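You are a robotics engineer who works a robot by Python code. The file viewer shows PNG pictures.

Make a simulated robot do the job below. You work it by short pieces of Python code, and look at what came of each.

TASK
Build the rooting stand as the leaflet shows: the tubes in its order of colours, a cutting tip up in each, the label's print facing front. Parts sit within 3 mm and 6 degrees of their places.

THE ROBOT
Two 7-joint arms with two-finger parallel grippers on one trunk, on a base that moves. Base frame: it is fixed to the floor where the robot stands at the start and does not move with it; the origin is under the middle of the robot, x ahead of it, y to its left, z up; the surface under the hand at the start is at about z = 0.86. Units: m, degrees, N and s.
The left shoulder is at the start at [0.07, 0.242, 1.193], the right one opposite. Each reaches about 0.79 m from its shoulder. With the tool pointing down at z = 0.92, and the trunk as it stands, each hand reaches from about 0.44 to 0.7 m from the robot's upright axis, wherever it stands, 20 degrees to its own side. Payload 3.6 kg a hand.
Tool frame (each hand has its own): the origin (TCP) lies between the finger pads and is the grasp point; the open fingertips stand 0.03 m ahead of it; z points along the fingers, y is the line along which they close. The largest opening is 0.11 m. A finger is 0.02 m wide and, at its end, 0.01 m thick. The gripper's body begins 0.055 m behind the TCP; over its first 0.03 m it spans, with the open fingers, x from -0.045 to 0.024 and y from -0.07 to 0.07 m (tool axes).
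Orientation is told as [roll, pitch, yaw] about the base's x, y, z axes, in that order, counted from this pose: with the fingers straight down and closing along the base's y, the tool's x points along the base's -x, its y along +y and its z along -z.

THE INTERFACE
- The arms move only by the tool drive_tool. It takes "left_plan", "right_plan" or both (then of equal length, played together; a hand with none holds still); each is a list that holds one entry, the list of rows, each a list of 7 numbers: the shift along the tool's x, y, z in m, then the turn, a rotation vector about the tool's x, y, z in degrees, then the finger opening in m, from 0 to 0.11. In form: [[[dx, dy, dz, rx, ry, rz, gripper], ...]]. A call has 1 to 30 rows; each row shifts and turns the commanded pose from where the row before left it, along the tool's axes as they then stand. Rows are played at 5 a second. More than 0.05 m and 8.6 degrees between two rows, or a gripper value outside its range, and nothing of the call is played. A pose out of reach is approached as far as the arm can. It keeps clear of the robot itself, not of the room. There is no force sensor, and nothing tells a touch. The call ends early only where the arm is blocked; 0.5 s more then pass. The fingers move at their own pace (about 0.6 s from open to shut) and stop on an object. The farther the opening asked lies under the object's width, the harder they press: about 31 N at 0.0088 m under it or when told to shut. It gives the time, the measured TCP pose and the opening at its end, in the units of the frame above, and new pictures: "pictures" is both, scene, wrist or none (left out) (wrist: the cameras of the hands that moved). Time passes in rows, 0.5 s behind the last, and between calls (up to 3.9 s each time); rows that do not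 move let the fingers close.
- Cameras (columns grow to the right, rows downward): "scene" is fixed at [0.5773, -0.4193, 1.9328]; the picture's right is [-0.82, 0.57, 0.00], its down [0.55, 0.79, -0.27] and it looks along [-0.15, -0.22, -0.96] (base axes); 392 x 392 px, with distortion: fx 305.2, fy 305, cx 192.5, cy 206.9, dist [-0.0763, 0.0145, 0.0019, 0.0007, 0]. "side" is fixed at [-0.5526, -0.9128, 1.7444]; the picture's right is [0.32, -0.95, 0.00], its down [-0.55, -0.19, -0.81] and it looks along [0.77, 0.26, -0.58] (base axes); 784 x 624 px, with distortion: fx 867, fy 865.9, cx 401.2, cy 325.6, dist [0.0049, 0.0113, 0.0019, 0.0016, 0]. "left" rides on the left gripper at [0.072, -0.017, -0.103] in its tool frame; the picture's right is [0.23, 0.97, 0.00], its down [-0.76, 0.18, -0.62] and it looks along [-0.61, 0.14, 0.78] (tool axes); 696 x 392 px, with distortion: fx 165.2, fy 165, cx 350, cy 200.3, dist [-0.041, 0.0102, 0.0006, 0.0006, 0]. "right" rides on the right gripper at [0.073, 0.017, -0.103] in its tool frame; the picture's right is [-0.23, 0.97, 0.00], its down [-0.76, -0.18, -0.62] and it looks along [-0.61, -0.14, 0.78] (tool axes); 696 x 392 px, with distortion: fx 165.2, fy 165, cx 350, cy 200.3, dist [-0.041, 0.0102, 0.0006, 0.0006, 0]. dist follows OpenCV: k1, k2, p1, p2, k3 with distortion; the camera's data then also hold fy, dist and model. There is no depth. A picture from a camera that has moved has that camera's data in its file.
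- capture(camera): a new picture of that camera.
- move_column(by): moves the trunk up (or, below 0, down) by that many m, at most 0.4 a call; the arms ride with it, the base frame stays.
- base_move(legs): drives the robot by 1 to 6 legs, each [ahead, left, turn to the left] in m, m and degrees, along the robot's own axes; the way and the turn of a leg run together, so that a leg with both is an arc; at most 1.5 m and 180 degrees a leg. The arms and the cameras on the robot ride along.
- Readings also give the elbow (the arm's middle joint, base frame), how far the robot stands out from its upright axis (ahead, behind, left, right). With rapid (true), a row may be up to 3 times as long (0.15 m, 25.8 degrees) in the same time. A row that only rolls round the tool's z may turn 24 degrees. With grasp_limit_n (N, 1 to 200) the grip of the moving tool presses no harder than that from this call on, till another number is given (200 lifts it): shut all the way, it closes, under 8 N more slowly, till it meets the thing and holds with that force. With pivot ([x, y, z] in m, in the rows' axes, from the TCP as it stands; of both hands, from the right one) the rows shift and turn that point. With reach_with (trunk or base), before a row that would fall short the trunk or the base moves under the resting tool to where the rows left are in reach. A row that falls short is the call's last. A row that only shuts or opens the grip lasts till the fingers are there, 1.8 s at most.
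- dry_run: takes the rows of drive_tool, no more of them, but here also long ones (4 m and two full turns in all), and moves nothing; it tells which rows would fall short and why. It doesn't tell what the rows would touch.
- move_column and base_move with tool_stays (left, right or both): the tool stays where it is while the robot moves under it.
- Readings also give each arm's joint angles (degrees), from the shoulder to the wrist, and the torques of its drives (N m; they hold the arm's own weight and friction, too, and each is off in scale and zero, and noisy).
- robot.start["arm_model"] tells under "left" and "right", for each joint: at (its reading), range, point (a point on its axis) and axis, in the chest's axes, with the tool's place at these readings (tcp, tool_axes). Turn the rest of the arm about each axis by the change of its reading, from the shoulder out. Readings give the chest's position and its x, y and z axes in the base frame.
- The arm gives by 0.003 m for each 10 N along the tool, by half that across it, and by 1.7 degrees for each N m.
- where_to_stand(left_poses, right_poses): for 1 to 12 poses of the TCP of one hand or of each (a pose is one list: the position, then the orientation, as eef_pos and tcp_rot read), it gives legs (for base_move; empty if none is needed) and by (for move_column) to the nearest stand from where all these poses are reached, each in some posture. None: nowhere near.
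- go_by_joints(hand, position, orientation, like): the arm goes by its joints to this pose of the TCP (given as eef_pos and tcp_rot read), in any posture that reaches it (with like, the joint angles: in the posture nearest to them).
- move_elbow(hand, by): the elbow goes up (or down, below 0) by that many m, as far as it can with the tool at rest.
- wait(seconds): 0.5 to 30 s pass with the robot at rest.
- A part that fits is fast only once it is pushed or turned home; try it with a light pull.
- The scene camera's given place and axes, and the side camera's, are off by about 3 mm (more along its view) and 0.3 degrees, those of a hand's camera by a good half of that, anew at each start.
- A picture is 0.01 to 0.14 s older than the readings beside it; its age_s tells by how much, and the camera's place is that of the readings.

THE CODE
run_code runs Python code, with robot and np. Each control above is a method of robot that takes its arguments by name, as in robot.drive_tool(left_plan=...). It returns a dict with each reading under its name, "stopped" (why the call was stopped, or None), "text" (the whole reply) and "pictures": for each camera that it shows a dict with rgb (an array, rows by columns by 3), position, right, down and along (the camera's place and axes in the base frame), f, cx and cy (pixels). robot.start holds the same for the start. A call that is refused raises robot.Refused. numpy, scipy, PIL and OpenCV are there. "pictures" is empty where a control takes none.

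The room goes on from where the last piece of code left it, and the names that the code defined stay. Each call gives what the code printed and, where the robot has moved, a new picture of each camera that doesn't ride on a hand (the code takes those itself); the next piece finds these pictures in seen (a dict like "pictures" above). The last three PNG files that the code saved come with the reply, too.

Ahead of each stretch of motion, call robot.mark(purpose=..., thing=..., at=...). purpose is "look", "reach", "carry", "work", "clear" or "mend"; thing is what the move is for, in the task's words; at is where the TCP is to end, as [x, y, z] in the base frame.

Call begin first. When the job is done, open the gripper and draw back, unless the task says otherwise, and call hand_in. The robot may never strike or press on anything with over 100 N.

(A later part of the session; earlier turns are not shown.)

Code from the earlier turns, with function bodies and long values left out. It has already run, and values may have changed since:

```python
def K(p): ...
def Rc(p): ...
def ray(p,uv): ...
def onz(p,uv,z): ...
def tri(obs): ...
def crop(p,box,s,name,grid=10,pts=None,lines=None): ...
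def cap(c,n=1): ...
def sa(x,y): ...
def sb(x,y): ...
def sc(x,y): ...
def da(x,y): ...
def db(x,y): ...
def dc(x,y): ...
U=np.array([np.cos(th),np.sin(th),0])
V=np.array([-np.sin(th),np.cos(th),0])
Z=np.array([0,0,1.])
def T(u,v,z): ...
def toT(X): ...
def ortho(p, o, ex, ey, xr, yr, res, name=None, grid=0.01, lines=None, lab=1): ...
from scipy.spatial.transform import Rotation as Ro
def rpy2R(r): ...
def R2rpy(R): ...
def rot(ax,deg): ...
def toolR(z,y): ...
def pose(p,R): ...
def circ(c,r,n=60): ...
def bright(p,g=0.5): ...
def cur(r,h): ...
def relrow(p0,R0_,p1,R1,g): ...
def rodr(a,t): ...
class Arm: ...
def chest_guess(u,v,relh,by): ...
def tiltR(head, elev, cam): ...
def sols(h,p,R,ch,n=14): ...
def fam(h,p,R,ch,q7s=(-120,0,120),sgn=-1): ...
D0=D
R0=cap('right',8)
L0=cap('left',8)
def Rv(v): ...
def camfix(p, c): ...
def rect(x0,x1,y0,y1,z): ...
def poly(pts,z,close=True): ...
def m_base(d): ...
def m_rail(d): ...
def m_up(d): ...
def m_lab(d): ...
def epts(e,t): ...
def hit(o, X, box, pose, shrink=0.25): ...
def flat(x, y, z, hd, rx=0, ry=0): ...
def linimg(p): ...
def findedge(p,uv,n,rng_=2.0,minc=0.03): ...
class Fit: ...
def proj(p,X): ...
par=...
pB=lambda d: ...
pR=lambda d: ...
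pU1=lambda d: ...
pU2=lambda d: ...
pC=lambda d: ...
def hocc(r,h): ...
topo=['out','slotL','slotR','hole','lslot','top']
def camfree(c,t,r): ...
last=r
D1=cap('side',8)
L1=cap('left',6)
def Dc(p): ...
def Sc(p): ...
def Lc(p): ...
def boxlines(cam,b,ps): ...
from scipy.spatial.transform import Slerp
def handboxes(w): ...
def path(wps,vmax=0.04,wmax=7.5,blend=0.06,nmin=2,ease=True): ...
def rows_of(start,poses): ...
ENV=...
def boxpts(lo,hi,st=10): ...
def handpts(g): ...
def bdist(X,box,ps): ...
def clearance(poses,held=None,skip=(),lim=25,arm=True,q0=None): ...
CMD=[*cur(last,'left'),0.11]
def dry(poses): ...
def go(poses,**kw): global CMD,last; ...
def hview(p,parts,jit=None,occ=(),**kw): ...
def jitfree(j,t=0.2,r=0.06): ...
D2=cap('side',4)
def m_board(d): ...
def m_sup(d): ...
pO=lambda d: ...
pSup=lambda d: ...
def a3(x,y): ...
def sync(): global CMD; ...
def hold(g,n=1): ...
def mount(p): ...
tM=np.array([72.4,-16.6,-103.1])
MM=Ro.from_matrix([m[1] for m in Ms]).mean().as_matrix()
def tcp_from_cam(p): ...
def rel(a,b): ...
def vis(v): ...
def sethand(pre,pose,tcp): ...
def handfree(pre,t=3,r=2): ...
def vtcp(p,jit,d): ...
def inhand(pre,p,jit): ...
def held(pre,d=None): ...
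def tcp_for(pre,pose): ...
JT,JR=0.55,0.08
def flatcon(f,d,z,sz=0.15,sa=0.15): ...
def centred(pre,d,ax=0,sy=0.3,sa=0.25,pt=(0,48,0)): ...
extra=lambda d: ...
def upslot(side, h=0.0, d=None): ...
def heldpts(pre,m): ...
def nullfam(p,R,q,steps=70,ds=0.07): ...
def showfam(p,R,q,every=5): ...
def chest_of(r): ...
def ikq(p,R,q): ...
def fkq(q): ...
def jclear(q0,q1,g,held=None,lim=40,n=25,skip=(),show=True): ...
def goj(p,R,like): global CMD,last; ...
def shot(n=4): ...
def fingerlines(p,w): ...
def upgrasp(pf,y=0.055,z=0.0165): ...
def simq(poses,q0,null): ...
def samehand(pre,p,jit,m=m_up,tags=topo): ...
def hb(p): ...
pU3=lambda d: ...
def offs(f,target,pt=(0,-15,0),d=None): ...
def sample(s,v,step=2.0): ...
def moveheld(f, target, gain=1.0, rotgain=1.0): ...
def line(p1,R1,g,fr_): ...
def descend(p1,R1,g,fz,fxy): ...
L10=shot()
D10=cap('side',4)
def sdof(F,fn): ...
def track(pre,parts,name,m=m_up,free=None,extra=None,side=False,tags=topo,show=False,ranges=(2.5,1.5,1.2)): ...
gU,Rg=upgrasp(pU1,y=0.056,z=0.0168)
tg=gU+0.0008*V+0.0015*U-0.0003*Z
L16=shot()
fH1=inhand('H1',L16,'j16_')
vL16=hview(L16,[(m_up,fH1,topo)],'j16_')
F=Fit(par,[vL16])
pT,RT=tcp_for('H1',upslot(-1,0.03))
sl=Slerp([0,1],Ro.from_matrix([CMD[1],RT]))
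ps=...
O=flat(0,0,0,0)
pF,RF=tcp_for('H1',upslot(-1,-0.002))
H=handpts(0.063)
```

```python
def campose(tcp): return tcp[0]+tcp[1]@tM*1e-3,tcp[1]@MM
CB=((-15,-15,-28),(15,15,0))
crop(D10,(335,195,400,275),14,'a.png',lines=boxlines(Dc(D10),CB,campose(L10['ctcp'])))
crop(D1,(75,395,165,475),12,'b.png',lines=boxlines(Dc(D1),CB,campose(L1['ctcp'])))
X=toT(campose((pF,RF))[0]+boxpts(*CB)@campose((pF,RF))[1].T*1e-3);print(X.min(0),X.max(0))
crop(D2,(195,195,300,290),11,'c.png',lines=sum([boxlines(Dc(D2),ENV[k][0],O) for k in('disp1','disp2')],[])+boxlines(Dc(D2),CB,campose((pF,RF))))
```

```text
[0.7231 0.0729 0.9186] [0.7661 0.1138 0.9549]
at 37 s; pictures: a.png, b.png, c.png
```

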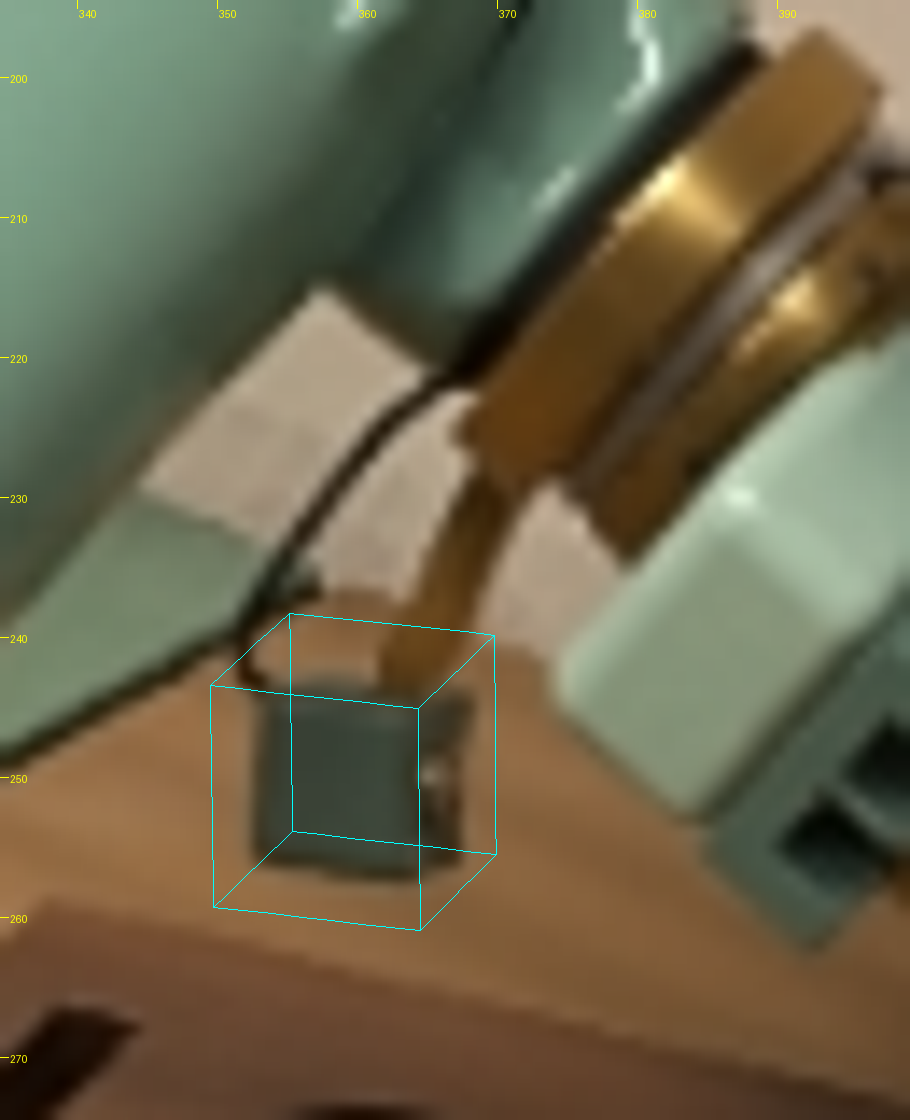

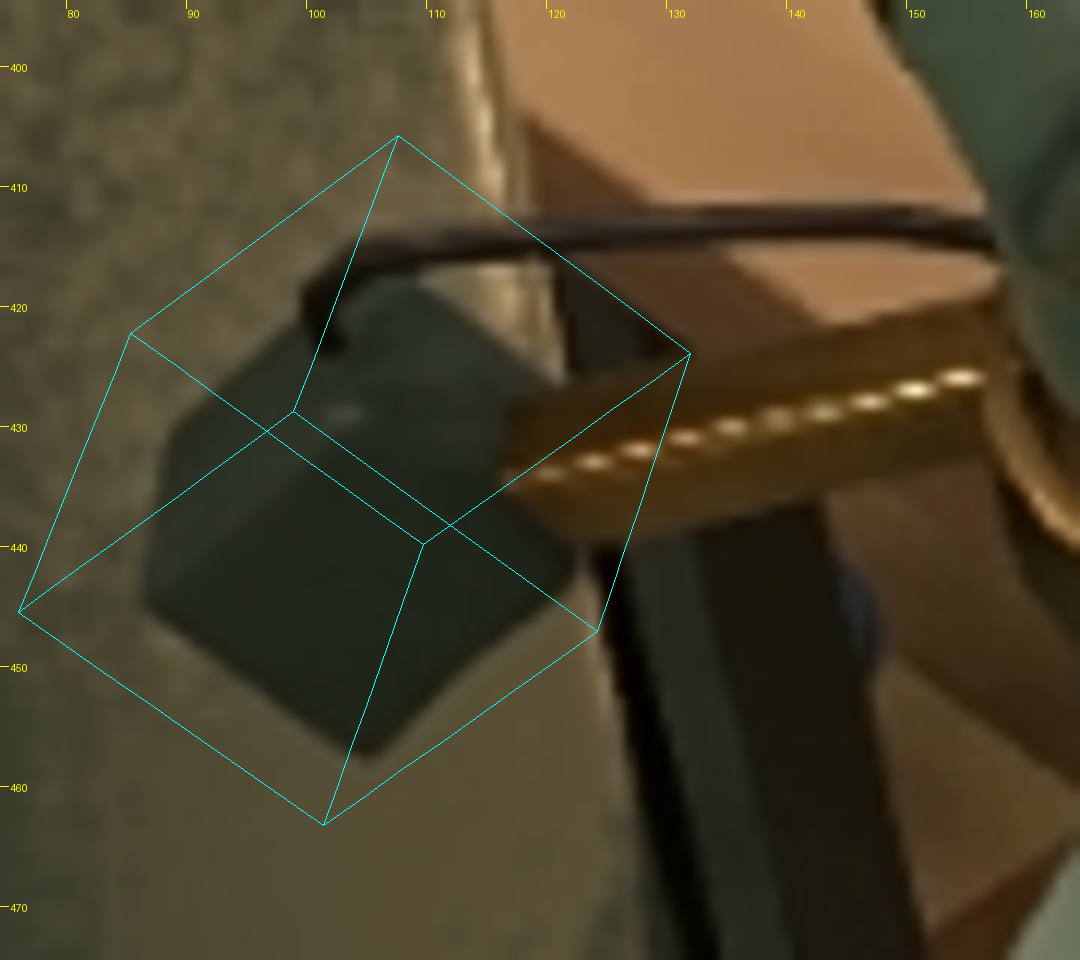

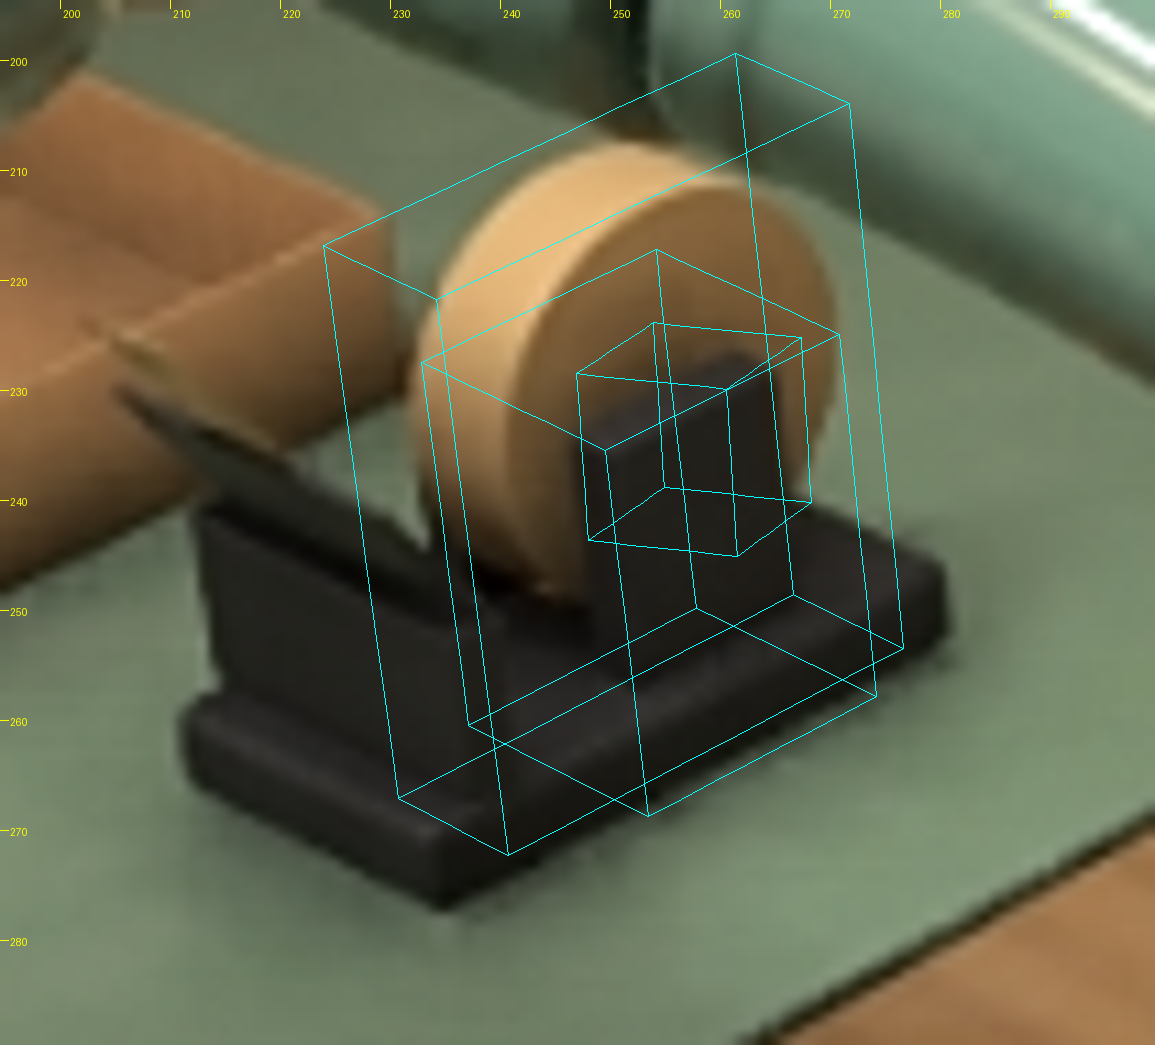

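```python
CB=((-12.5,-12.5,-27),(12.5,12.5,0))
def handpts(g):
    w=g*500;P_={'body':np.r_[boxpts((-24,-66,-108),(24,66,-55)),boxpts((-45,-22,-105),(-24,22,-55)),boxpts((-40,-40,-190),(40,40,-108))],'cam':np.r_[tM+boxpts(*CB,6)@MM.T,np.linspace([40,-10,-125],[80,-18,-115],6)]}
    P_['fing']=np.concatenate([boxpts((-x,min(s*w,s*(w+t)),z0),(x,max(s*w,s*(w+t)),z1),5) for s in(-1,1) for (x,t,z0,z1) in((10,10,5,30),(11,17,-55,5))])
    return P_
pT,RT=tcp_for('H1',upslot(-1,0.026));sl=Slerp([0,1],Ro.from_matrix([CMD[1],RT]))
ps=path([CMD,(CMD[0]+0.045*Z+0.002*U,sl(0.02).as_matrix(),0),(T(0.63,-0.15,1.0),sl(0.5).as_matrix(),0),(pT+0.035*Z-0.02*U-0.012*V,sl(0.97).as_matrix(),0),(pT,RT,0)],blend=0.035,vmax=0.035,wmax=6.5)
clearance([(p,R,0.063) for p,R,_ in ps]+[(pF,RF,0.063)],held=heldpts('H1',m_up),lim=25,skip=('table','tray'))
r=dry(ps)
if 'every row' in r['text']:
    robot.mark(purpose='carry',thing='second upright',at=list(pF))
    go(ps)
    F,f,L17=track('H1',[(m_base,pB,topo),(m_rail,pR,topo)],'j17',side=True,ranges=(3.5,2.5,1.5,1.2))
    print(offs(f,upslot(-1,0)))
    F.draw(0,(250,20,470,180),6,'a.png',g=0.7);F.draw(1,(220,170,400,310),7,'b.png')
```

```text
rows 22 near: {('cam', 'disp2'): (16.4, 21), ('held', 'base'): (-6.6, 21), ('cam', 'disp1'): (9.9, 21), ('cam', 'disp3'): (17.3, 21)}
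 min margin 17, max err 0.0000, end q [ -10.   53.   79.   48.  122. -118.  -45.]
dry: every row is in reach
t=41.5 stopped: None | tcpT [802.8 -34.9 966.2] err [1.7 1.  0.6] [-0.11 -0.06  0.1 ] w 0.0629 q [3.0, 53.7, 88.4, 50.7, 114.5, -135.6, -33.4] tq [0.29, 26.31, 2.07, 6.57, 0.87, 0.9, 0.05] el [ 0.51 -0.02  1.03] chest z 1.1952
fit [(422, 0.18), (90, 0.12)]
(array([-0.7815,  0.867 , 25.6981]), array([-0.0228, -0.1303,  0.1792]))
at 41 s; pictures: scene, side, a.png, b.png
```

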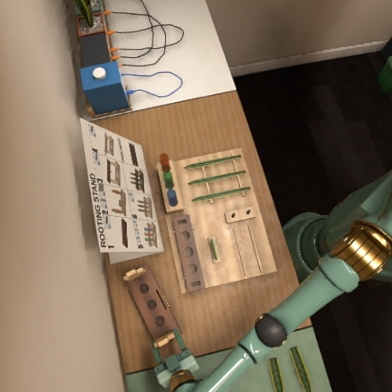

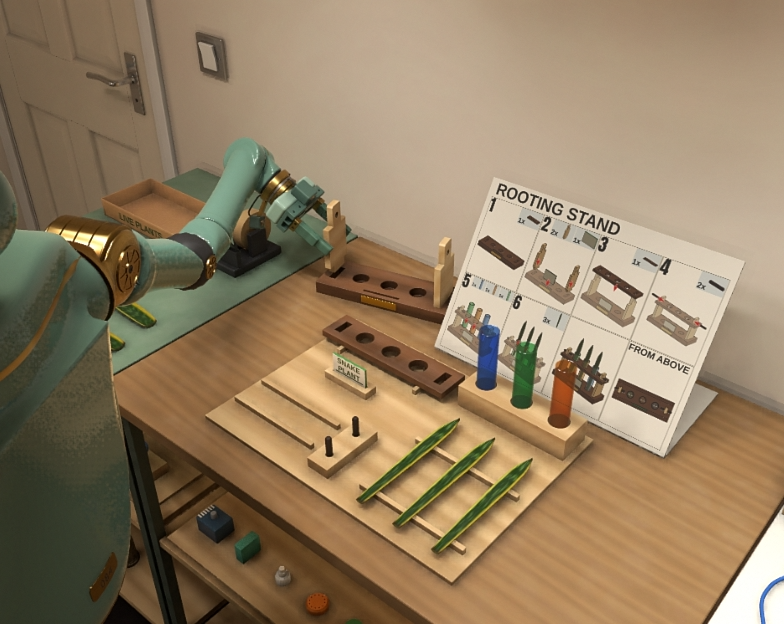

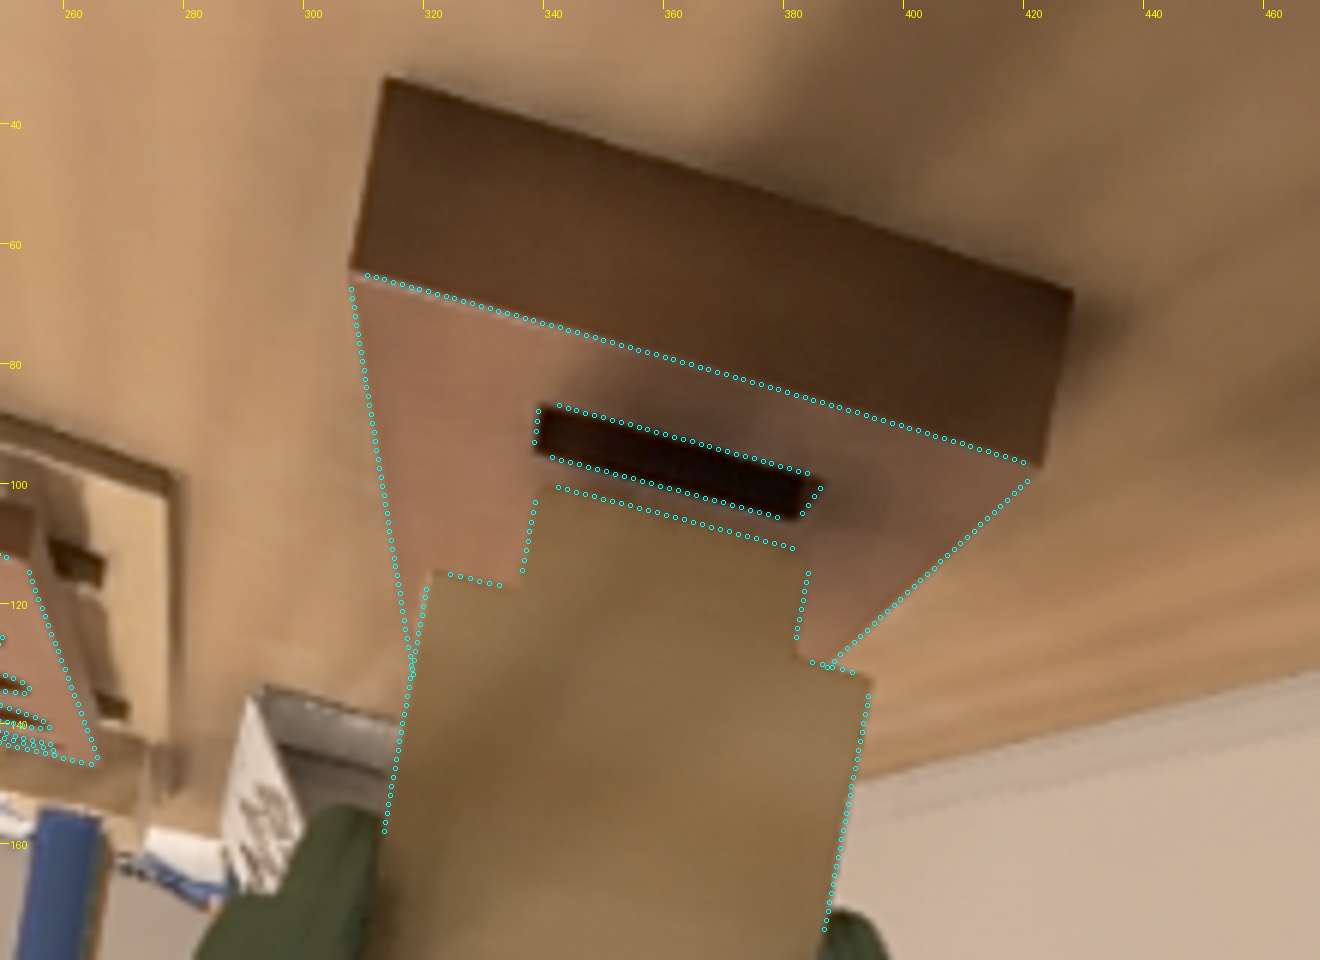

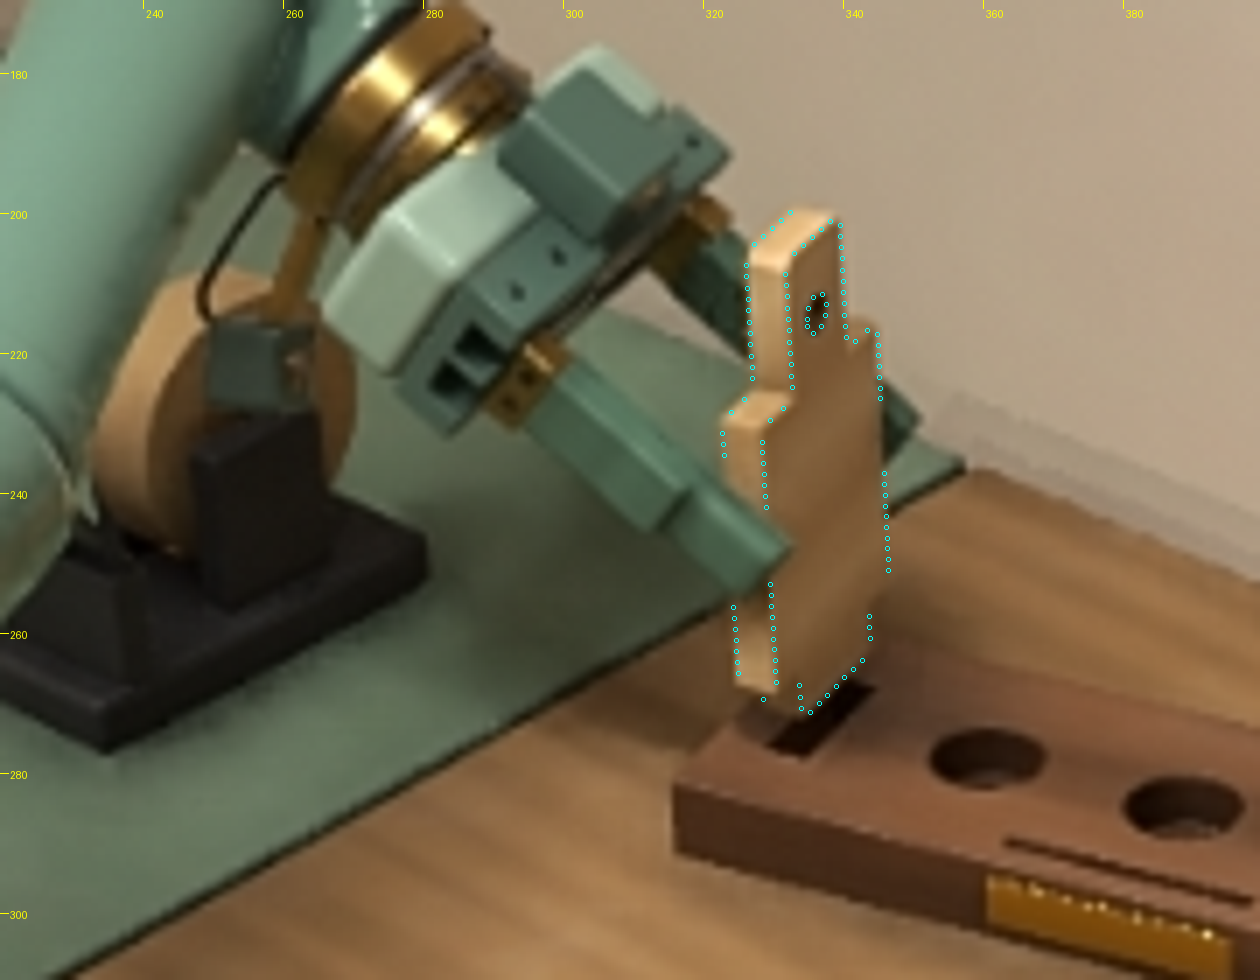

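```python
def basefree(t=0.4,r=0.15): return {'Bu':(None,t),'Bv':(None,t),'Bh':(None,r),'Bz':(None,0.1)}
upRocc=[(b,upslot(1,0)) for b in m_up(par)[2]]
F.views[0]['parts'][0]=(m_base,pB,None)
F.views[1]['parts'].append((m_base,pB,None));F.views[1]['occ']+=upRocc
F.run({**jitfree('j17_',JT,JR),**basefree(),**handfree('H1',0.25,0.12),'bH':(None,0.5)},ranges=(1.5,1.2))
print(offs(f,upslot(-1,0)))
p1,R1=moveheld(f,upslot(-1,0.0172))
go(descend(p1,R1,0.0,(0.4,0.8,1),(0.8,1,1)))
F,f,L18=track('H1',[(m_base,pB,None),(m_rail,pR,topo)],'j18',side=True,ranges=(3,2,1.5,1.2))
print(offs(f,upslot(-1,0)))
F.draw(0,(290,40,440,160),9,'a.png',g=0.7);crop(F.views[1]['p'],(230,190,360,300),9,'b.png')
```

```text
j17_0=-0.38(0.24) j17_1=-0.60(0.16) j17_2=0.28(0.16) j17_3=0.02(0.04) j17_4=0.07(0.04) j17_5=-0.16(0.04) Bu=835.18(0.12) Bv=-156.52(0.12) Bh=15.82(0.07) Bz=882.28(0.08) H1x=37.25(0.07) H1y=-0.05(0.06) H1z=46.70(0.15) H1a=-0.05(0.10) H1b=0.02(0.08) H1c=0.01(0.08) bH=23.34(0.08)
views: [(480, 0.15), (383, 0.12)]
(array([-0.9744,  0.988 , 25.6894]), array([ 0.0486, -0.0992,  0.2262]))
t=42.3 stopped: None | tcpT [801.3 -37.9 957.5] err [ 0.8 -0.7  0.4] [-0.05  0.08 -0.42] w 0.0629 q [3.5, 53.1, 88.0, 50.3, 113.7, -135.1, -34.8] tq [0.33, 27.39, 1.69, 6.34, 0.82, 0.85, 0.05] el [ 0.5  -0.02  1.03] chest z 1.1952
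fit [(446, 0.16), (88, 0.15)]
(array([ 0.6489, -0.9879, 17.2172]), array([ 0.0339,  0.0899, -0.2269]))
at 42 s; pictures: scene, side, a.png, b.png
```

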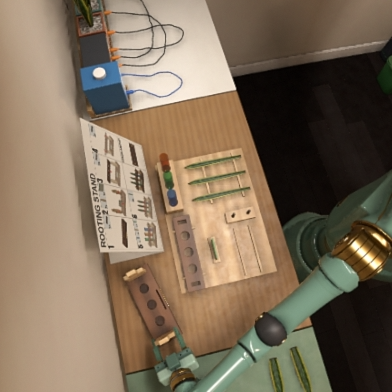

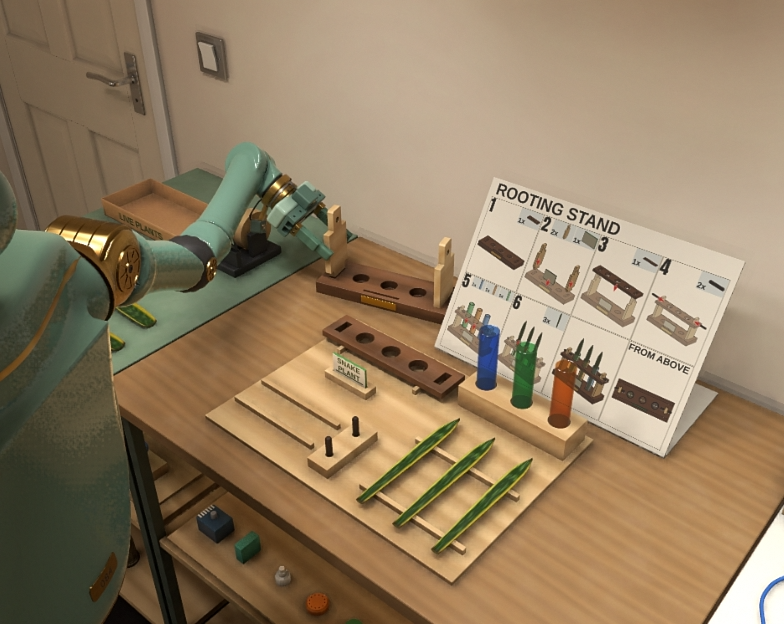

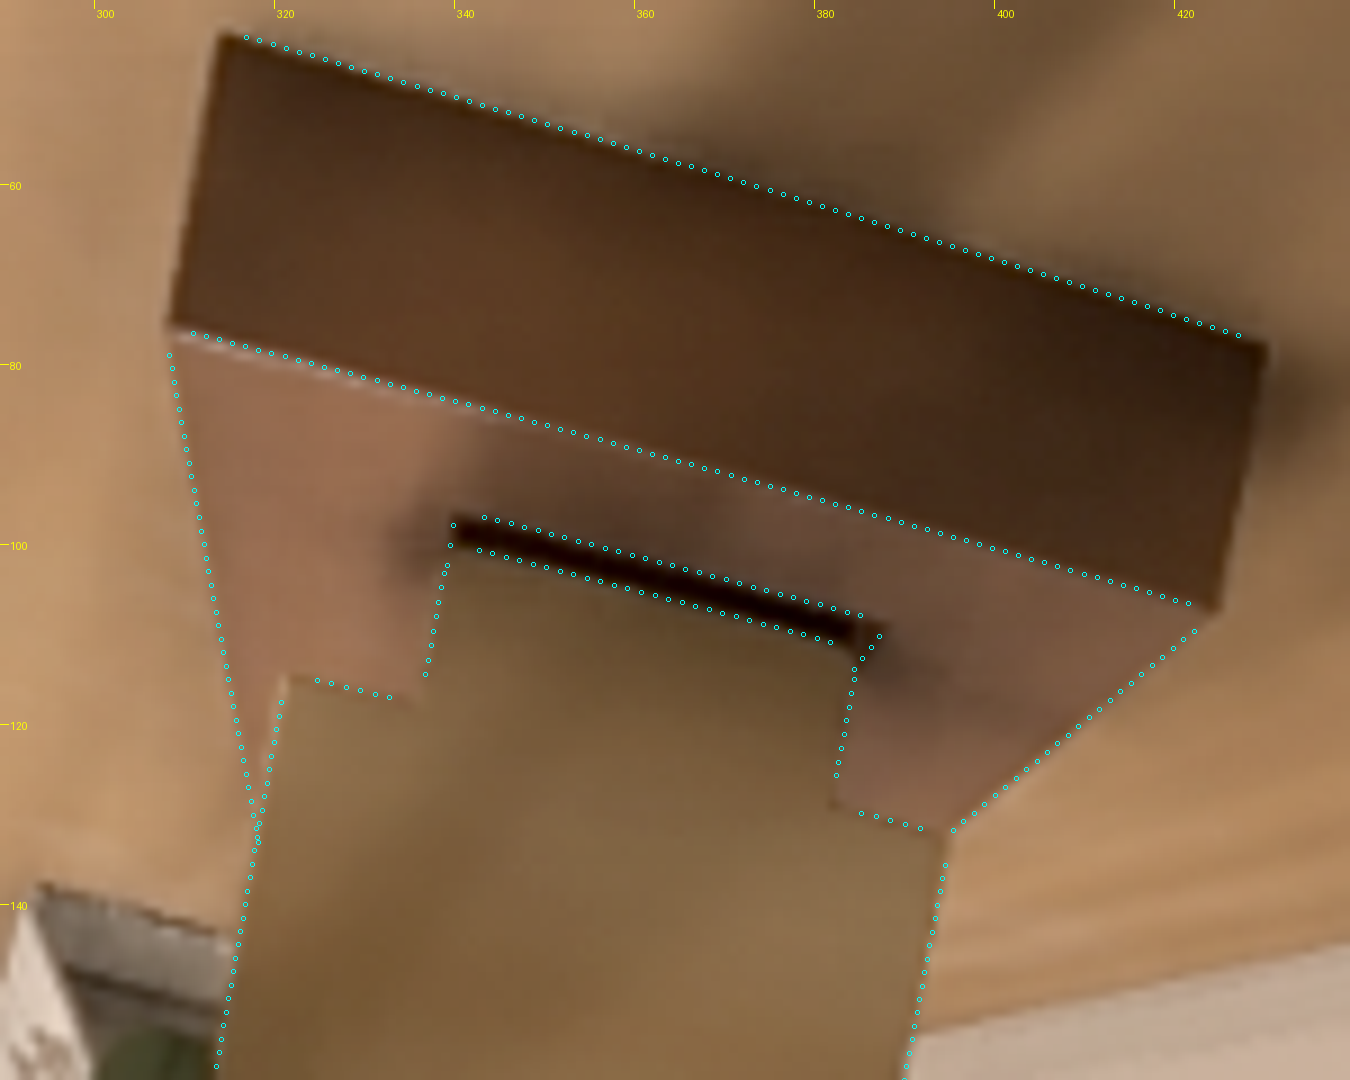

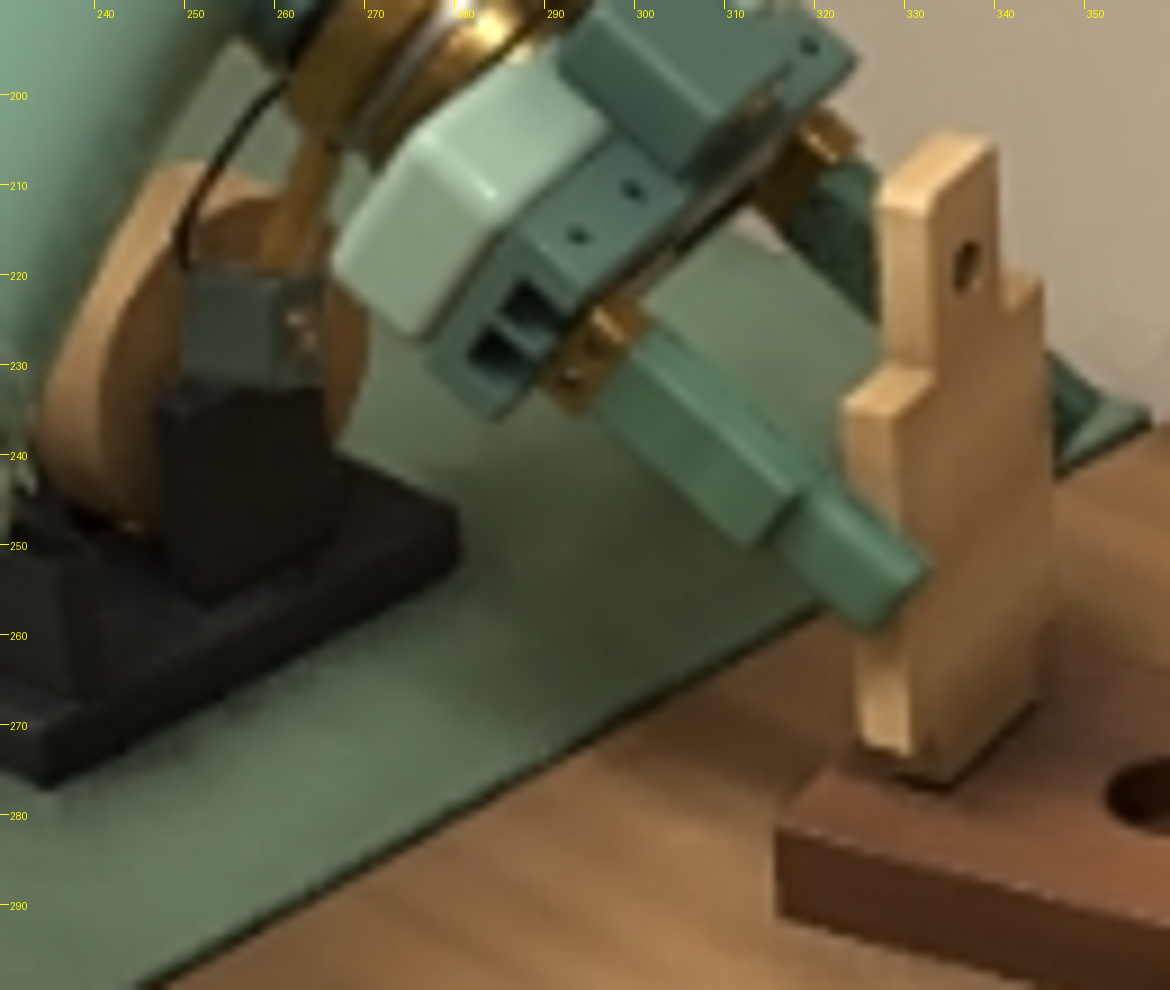

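```python
p1,R1=moveheld(f,upslot(-1,0.011),rotgain=0.5)
p1[:2]=CMD[0][:2]+(p1-CMD[0])[:2]*0.9
go(descend(p1,R1,0.0,(0.12,0.5,1),(1,1,1)))
F,f,L19=track('H1',[(m_base,pB,None),(m_rail,pR,topo)],'j19',side=True,ranges=(3,2,1.5,1.2))
o=offs(f,upslot(-1,0));print(o)
if o[0][2]<12.2:
    robot.mark(purpose='work',thing='second upright',at=list(pF))
    p1,R1=moveheld(f,upslot(-1,-0.0028),rotgain=0)
    p1[:2]=CMD[0][:2]+(p1-CMD[0])[:2]*0.5
    go(descend(p1,R1,0.0,(0.3,0.62,0.87,1),(0.7,1,1,1)))
    F,f,L20=track('H1',[(m_base,pB,None),(m_rail,pR,topo)],'j20',side=True,ranges=(3,2,1.5,1.2))
    print(offs(f,upslot(-1,0)))
F.draw(0,(290,40,440,160),9,'a.png',g=0.7);crop(F.views[1]['p'],(230,190,360,300),9,'b.png')
```

```text
t=43.4 stopped: None | tcpT [802.3 -35.9 951.2] err [1.  0.4 0.3] [ 0.03 -0.03  0.23] w 0.0629 q [3.8, 53.0, 88.3, 49.4, 111.9, -133.9, -36.5] tq [-0.32, 25.97, 1.67, 6.03, 0.84, 0.68, 0.07] el [ 0.5  -0.02  1.03] chest z 1.1952
fit [(406, 0.15), (77, 0.11)]
(array([-0.138 ,  0.6871, 11.16  ]), array([0.0239, 0.0443, 0.3153]))
t=44.3 stopped: None | tcpT [801.1 -36.9 940.9] err [ 0.2 -0.4  4. ] [-0.22 -0.22  0.29] w 0.0629 q [4.2, 52.2, 88.5, 48.5, 110.3, -132.6, -39.0] tq [-0.42, 20.78, 0.55, 4.07, -0.43, -0.68, -0.02] el [ 0.5  -0.02  1.02] chest z 1.1953
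fit [(389, 0.15), (76, 0.15)]
(array([-0.3234, -0.2848,  0.5933]), array([ 0.1954, -0.1561,  0.3465]))
at 44 s; pictures: scene, side, a.png, b.png
```

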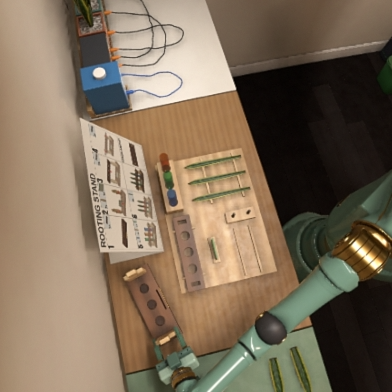

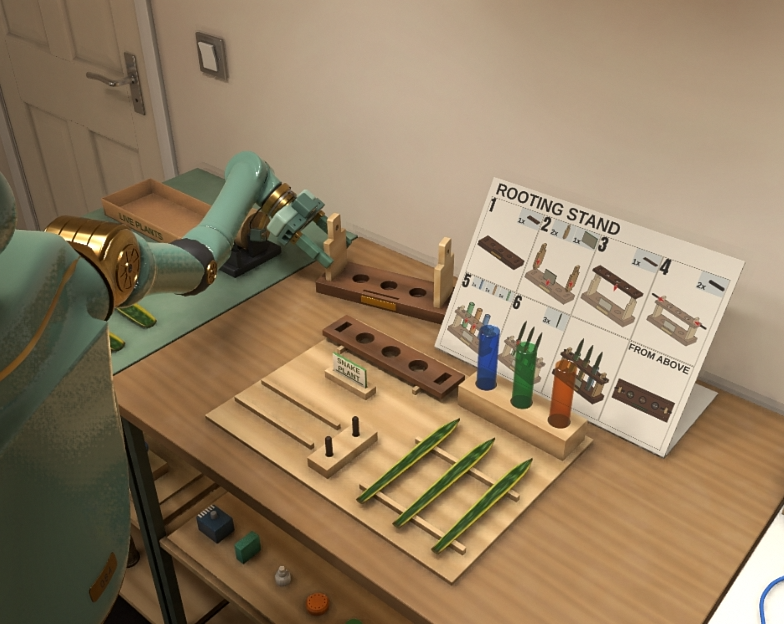

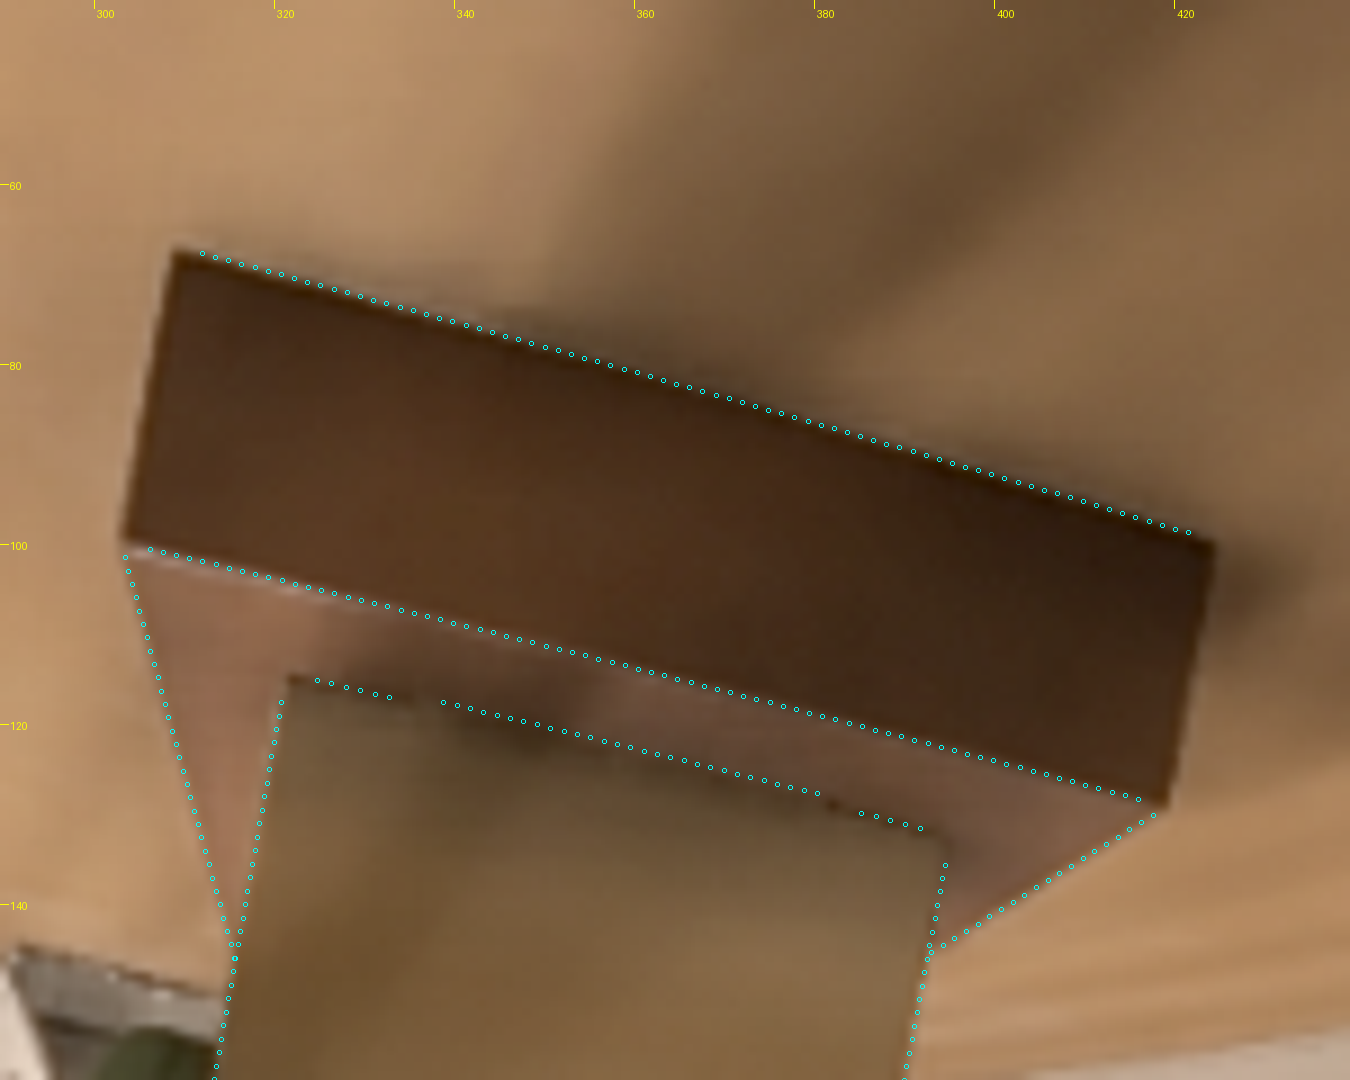

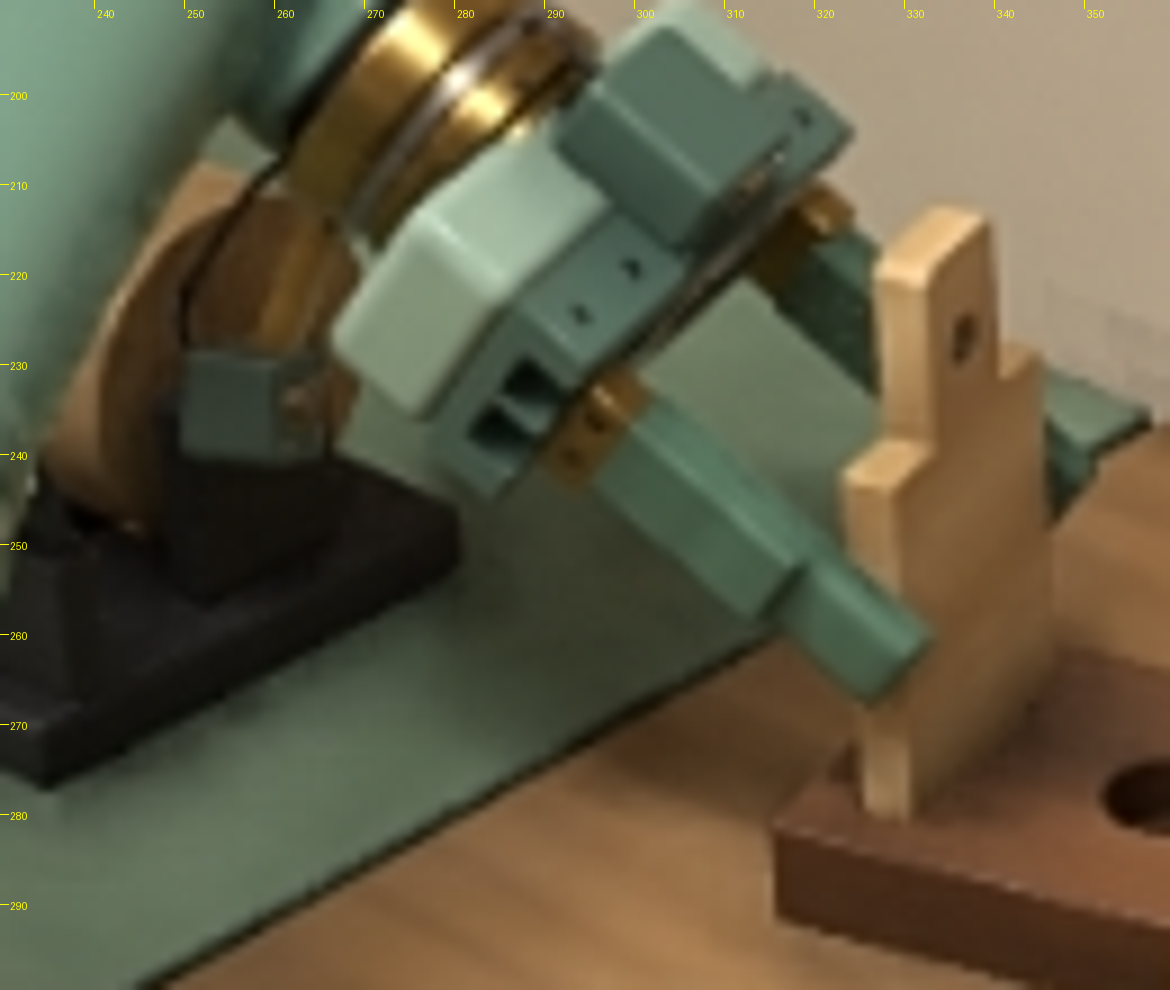

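```python
par.update(Cu=593,Cv=-287,Cz=913.5,Ch=0,Ca=0.,cw=70,ct=4,ch=44)
pC=lambda d:flat(d['Cu'],d['Cv'],d['Cz'],d['Ch'],d['Ca'],0)
hold_occ=(((-45,-12,-15),(45,12,1)),flat(593,-287,879,0))
lv=[dict(p=D0,cam='D',parts=[(m_lab,pC,['top','side'])],occ=[hold_occ]),
    dict(p=L0,cam='L',jit='j0_',parts=[(m_lab,pC,['top','side'])],occ=[hold_occ]),
    dict(p=L1,cam='L',jit='j1_',parts=[(m_lab,pC,['top','side'])],occ=[hold_occ]),
    dict(p=R0,cam='R',parts=[(m_lab,pC,['top','side'])],occ=[hold_occ])]
def b5(x,y): return (x/5-.5,y/5-.5)
X1,e1=tri([(Lc(L0),b5(626,699)),(Dc(D0),da(799,318)),(Lc(L1),(490+659/6-.5,50+716/6-.5))]);print(toT(X1)*1e3,e1)
X2,e2=tri([(Lc(L0),b5(322,566)),(Dc(D0),da(988,425)),(Lc(L1),(490+404/6-.5,50+836/6-.5))]);print(toT(X2)*1e3,e2)
F=Fit(par,lv);F.run({'Cu':(None,3),'Cv':(None,3),'Cz':(None,3),'Ch':(0,1),'Ca':(0,3),'cw':(70,1),'ct':(4,0.7)},ranges=(2,1.5,1.0))
F.draw(0,(320,340,385,405),16,'a.png');F.draw(1,(55,90,165,150),11,'b.png');F.draw(2,(530,145,610,200),14,'c.png')
```

```text
[ 591.6982 -253.3168  915.3969] [array([ 0.4, -0.5]), array([ 0.1, -0.8]), array([-0.4,  0.1])]
[ 590.4345 -322.5987  915.3532] [array([ 0.2, -0.4]), array([ 0.2, -0.7]), array([-0.2, -0.1])]
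Cu=590.65(0.21) Cv=-287.26(0.10) Cz=914.62(0.24) Ch=-1.40(0.18) Ca=-0.01(0.64) cw=70.80(0.21) ct=0.48(0.17)
views: [(58, 0.2), (94, 0.19), (82, 0.46), (31, 0.24)]
at 44 s; pictures: a.png, b.png, c.png
```

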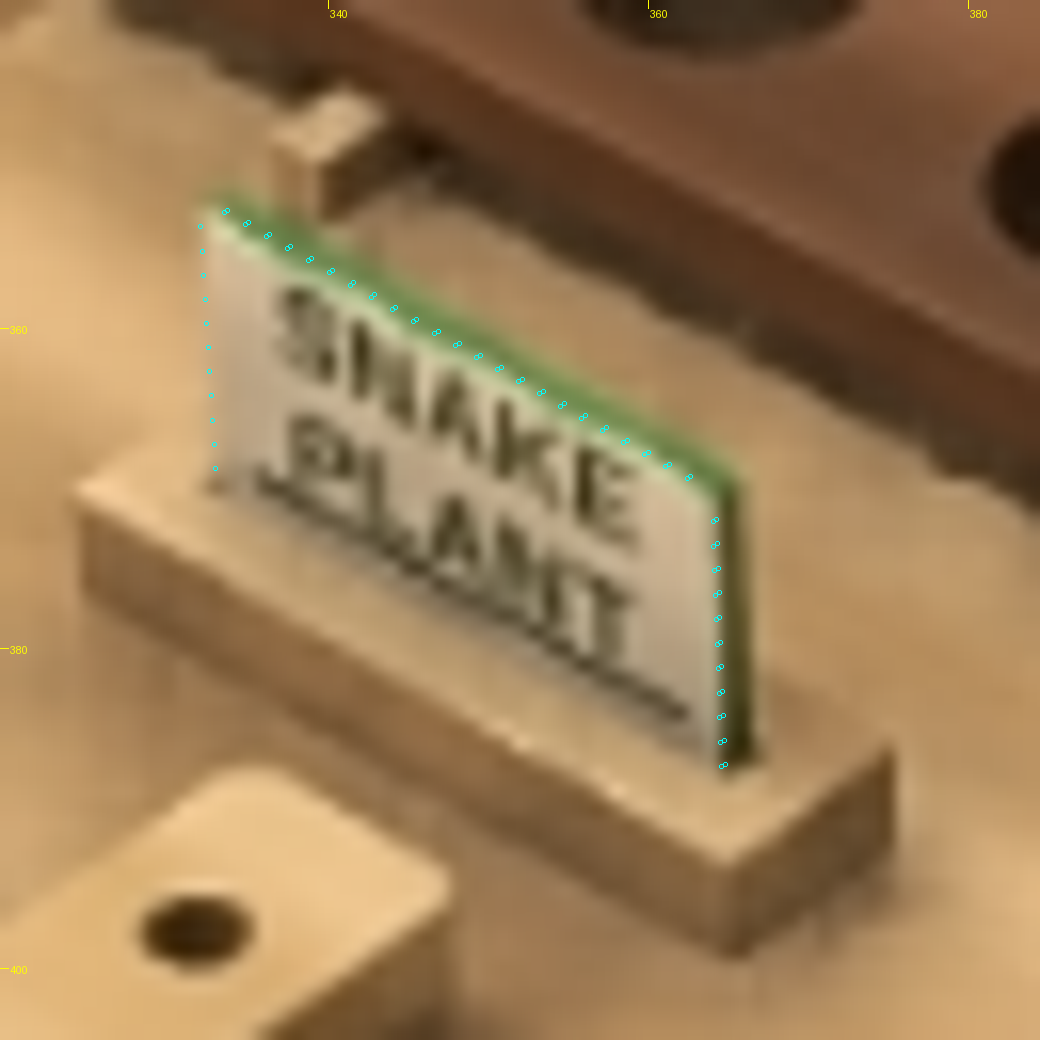

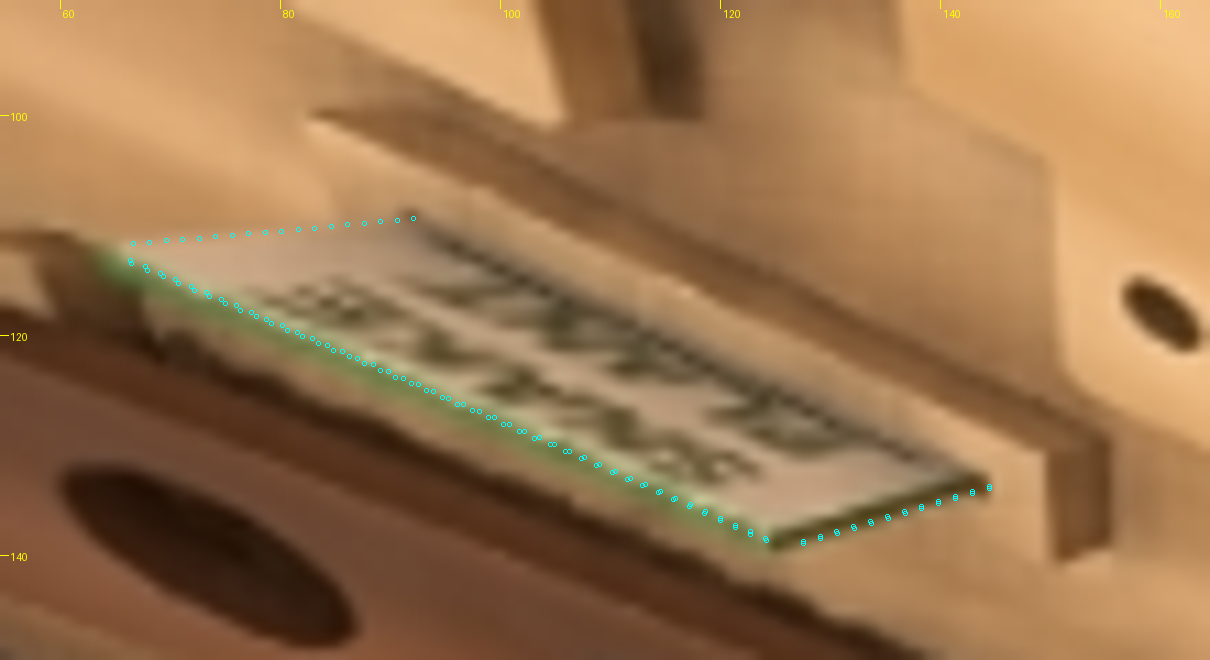

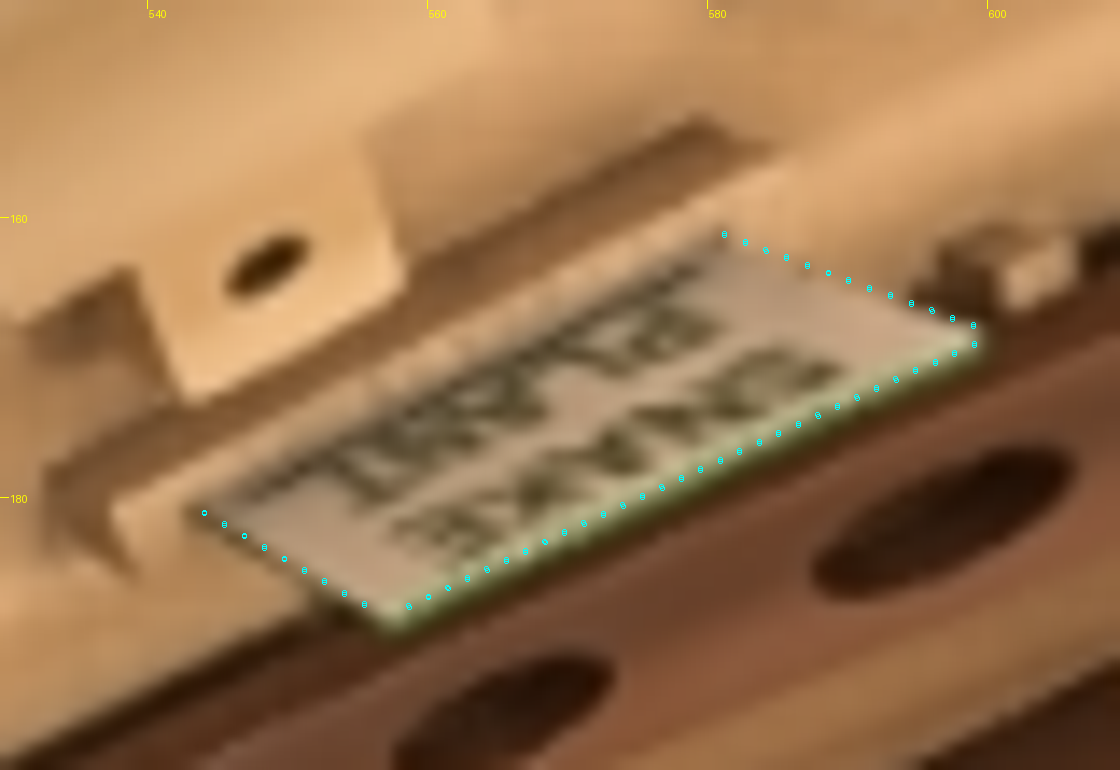

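```python
par.update(Cu=592.6,Cv=-287.4,Cz=914.8,Ch=-0.8,ct=3.6,cw=70,Ca=0.)
ENV['upL']=(((-32,0,-6),(32,80,6)),upslot(-1,0));ENV['upLt']=(((-15,80,-6),(15,120,6)),upslot(-1,0))
ENV['upR']=(((-32,0,-6),(32,80,6)),upslot(1,0));ENV['upRt']=(((-15,80,-6),(15,120,6)),upslot(1,0))
pc_,Rc__=pC(par);Rg=tiltR(Rc__[:,0],90,'down');gC=pc_+0.009*Z;pre=gC+0.04*Z
p0=CMD[0]+0.003*Z;Rr=CMD[1];Ba_=-pB(par)[1][:,0]
sl=Slerp([0,1],Ro.from_matrix([Rr,Rg]))
rel_=[(p0,Rr,0.0),(p0,Rr,0.082)]
pa=path([(p0,Rr,0.082),(p0+0.045*Z+0.004*Ba_,Rr,0.082),(p0+0.085*Z+0.035*Ba_,sl(0.05).as_matrix(),0.082),(T(0.68,-0.08,1.035),sl(0.45).as_matrix(),0.06),(pre+0.025*Z+0.02*V,sl(0.97).as_matrix(),0.025),(pre,Rg,0.022)],blend=0.03)
pa=[(p,R,0.082 if i<6 else 0.022) for i,(p,R,_) in enumerate(pa)]
clearance(pa,lim=25);print([simq(pa,last['left_joint angles'],n) for n in(0,0.05)]);r=dry(rel_+pa)
print(np.array([toT(p[0]) for p in pa[:9]]))
```

```text
rows 14 near: {('cam', 'disp1'): (18.7, 0), ('cam', 'disp2'): (15.8, 0), ('fing', 'upL'): (8.8, 0), ('fing', 'upLt'): (6.4, 4), ('fing', 'label'): (20.8, 13)}
 min margin 20, max err 0.0000, end q [ -31.   80.   37.  122.  118. -112.   32.]
[(array([ -30.,   79.,   36.,  122.,  119., -113.,   32.]), 20, np.float64(0.0001), array([ 0.54, -0.  ,  1.15])), (array([ -40.,   81.,   44.,  122.,  118., -109.,   31.]), 20, np.float64(0.0), array([ 0.55, -0.  ,  1.16]))]
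dry: every row is in reach
[[ 0.8005 -0.035   0.957 ]
 [ 0.7979 -0.0258  0.9927]
 [ 0.7892 -0.0086  1.0203]
 [ 0.7619 -0.0232  1.0276]
 [ 0.7306 -0.0449  1.0304]
 [ 0.6993 -0.0667  1.0332]
 [ 0.6742 -0.0932  1.0316]
 [ 0.6582 -0.1268  1.0235]
 [ 0.6424 -0.1606  1.0151]]
at 44 s; pictures: scene, side
```

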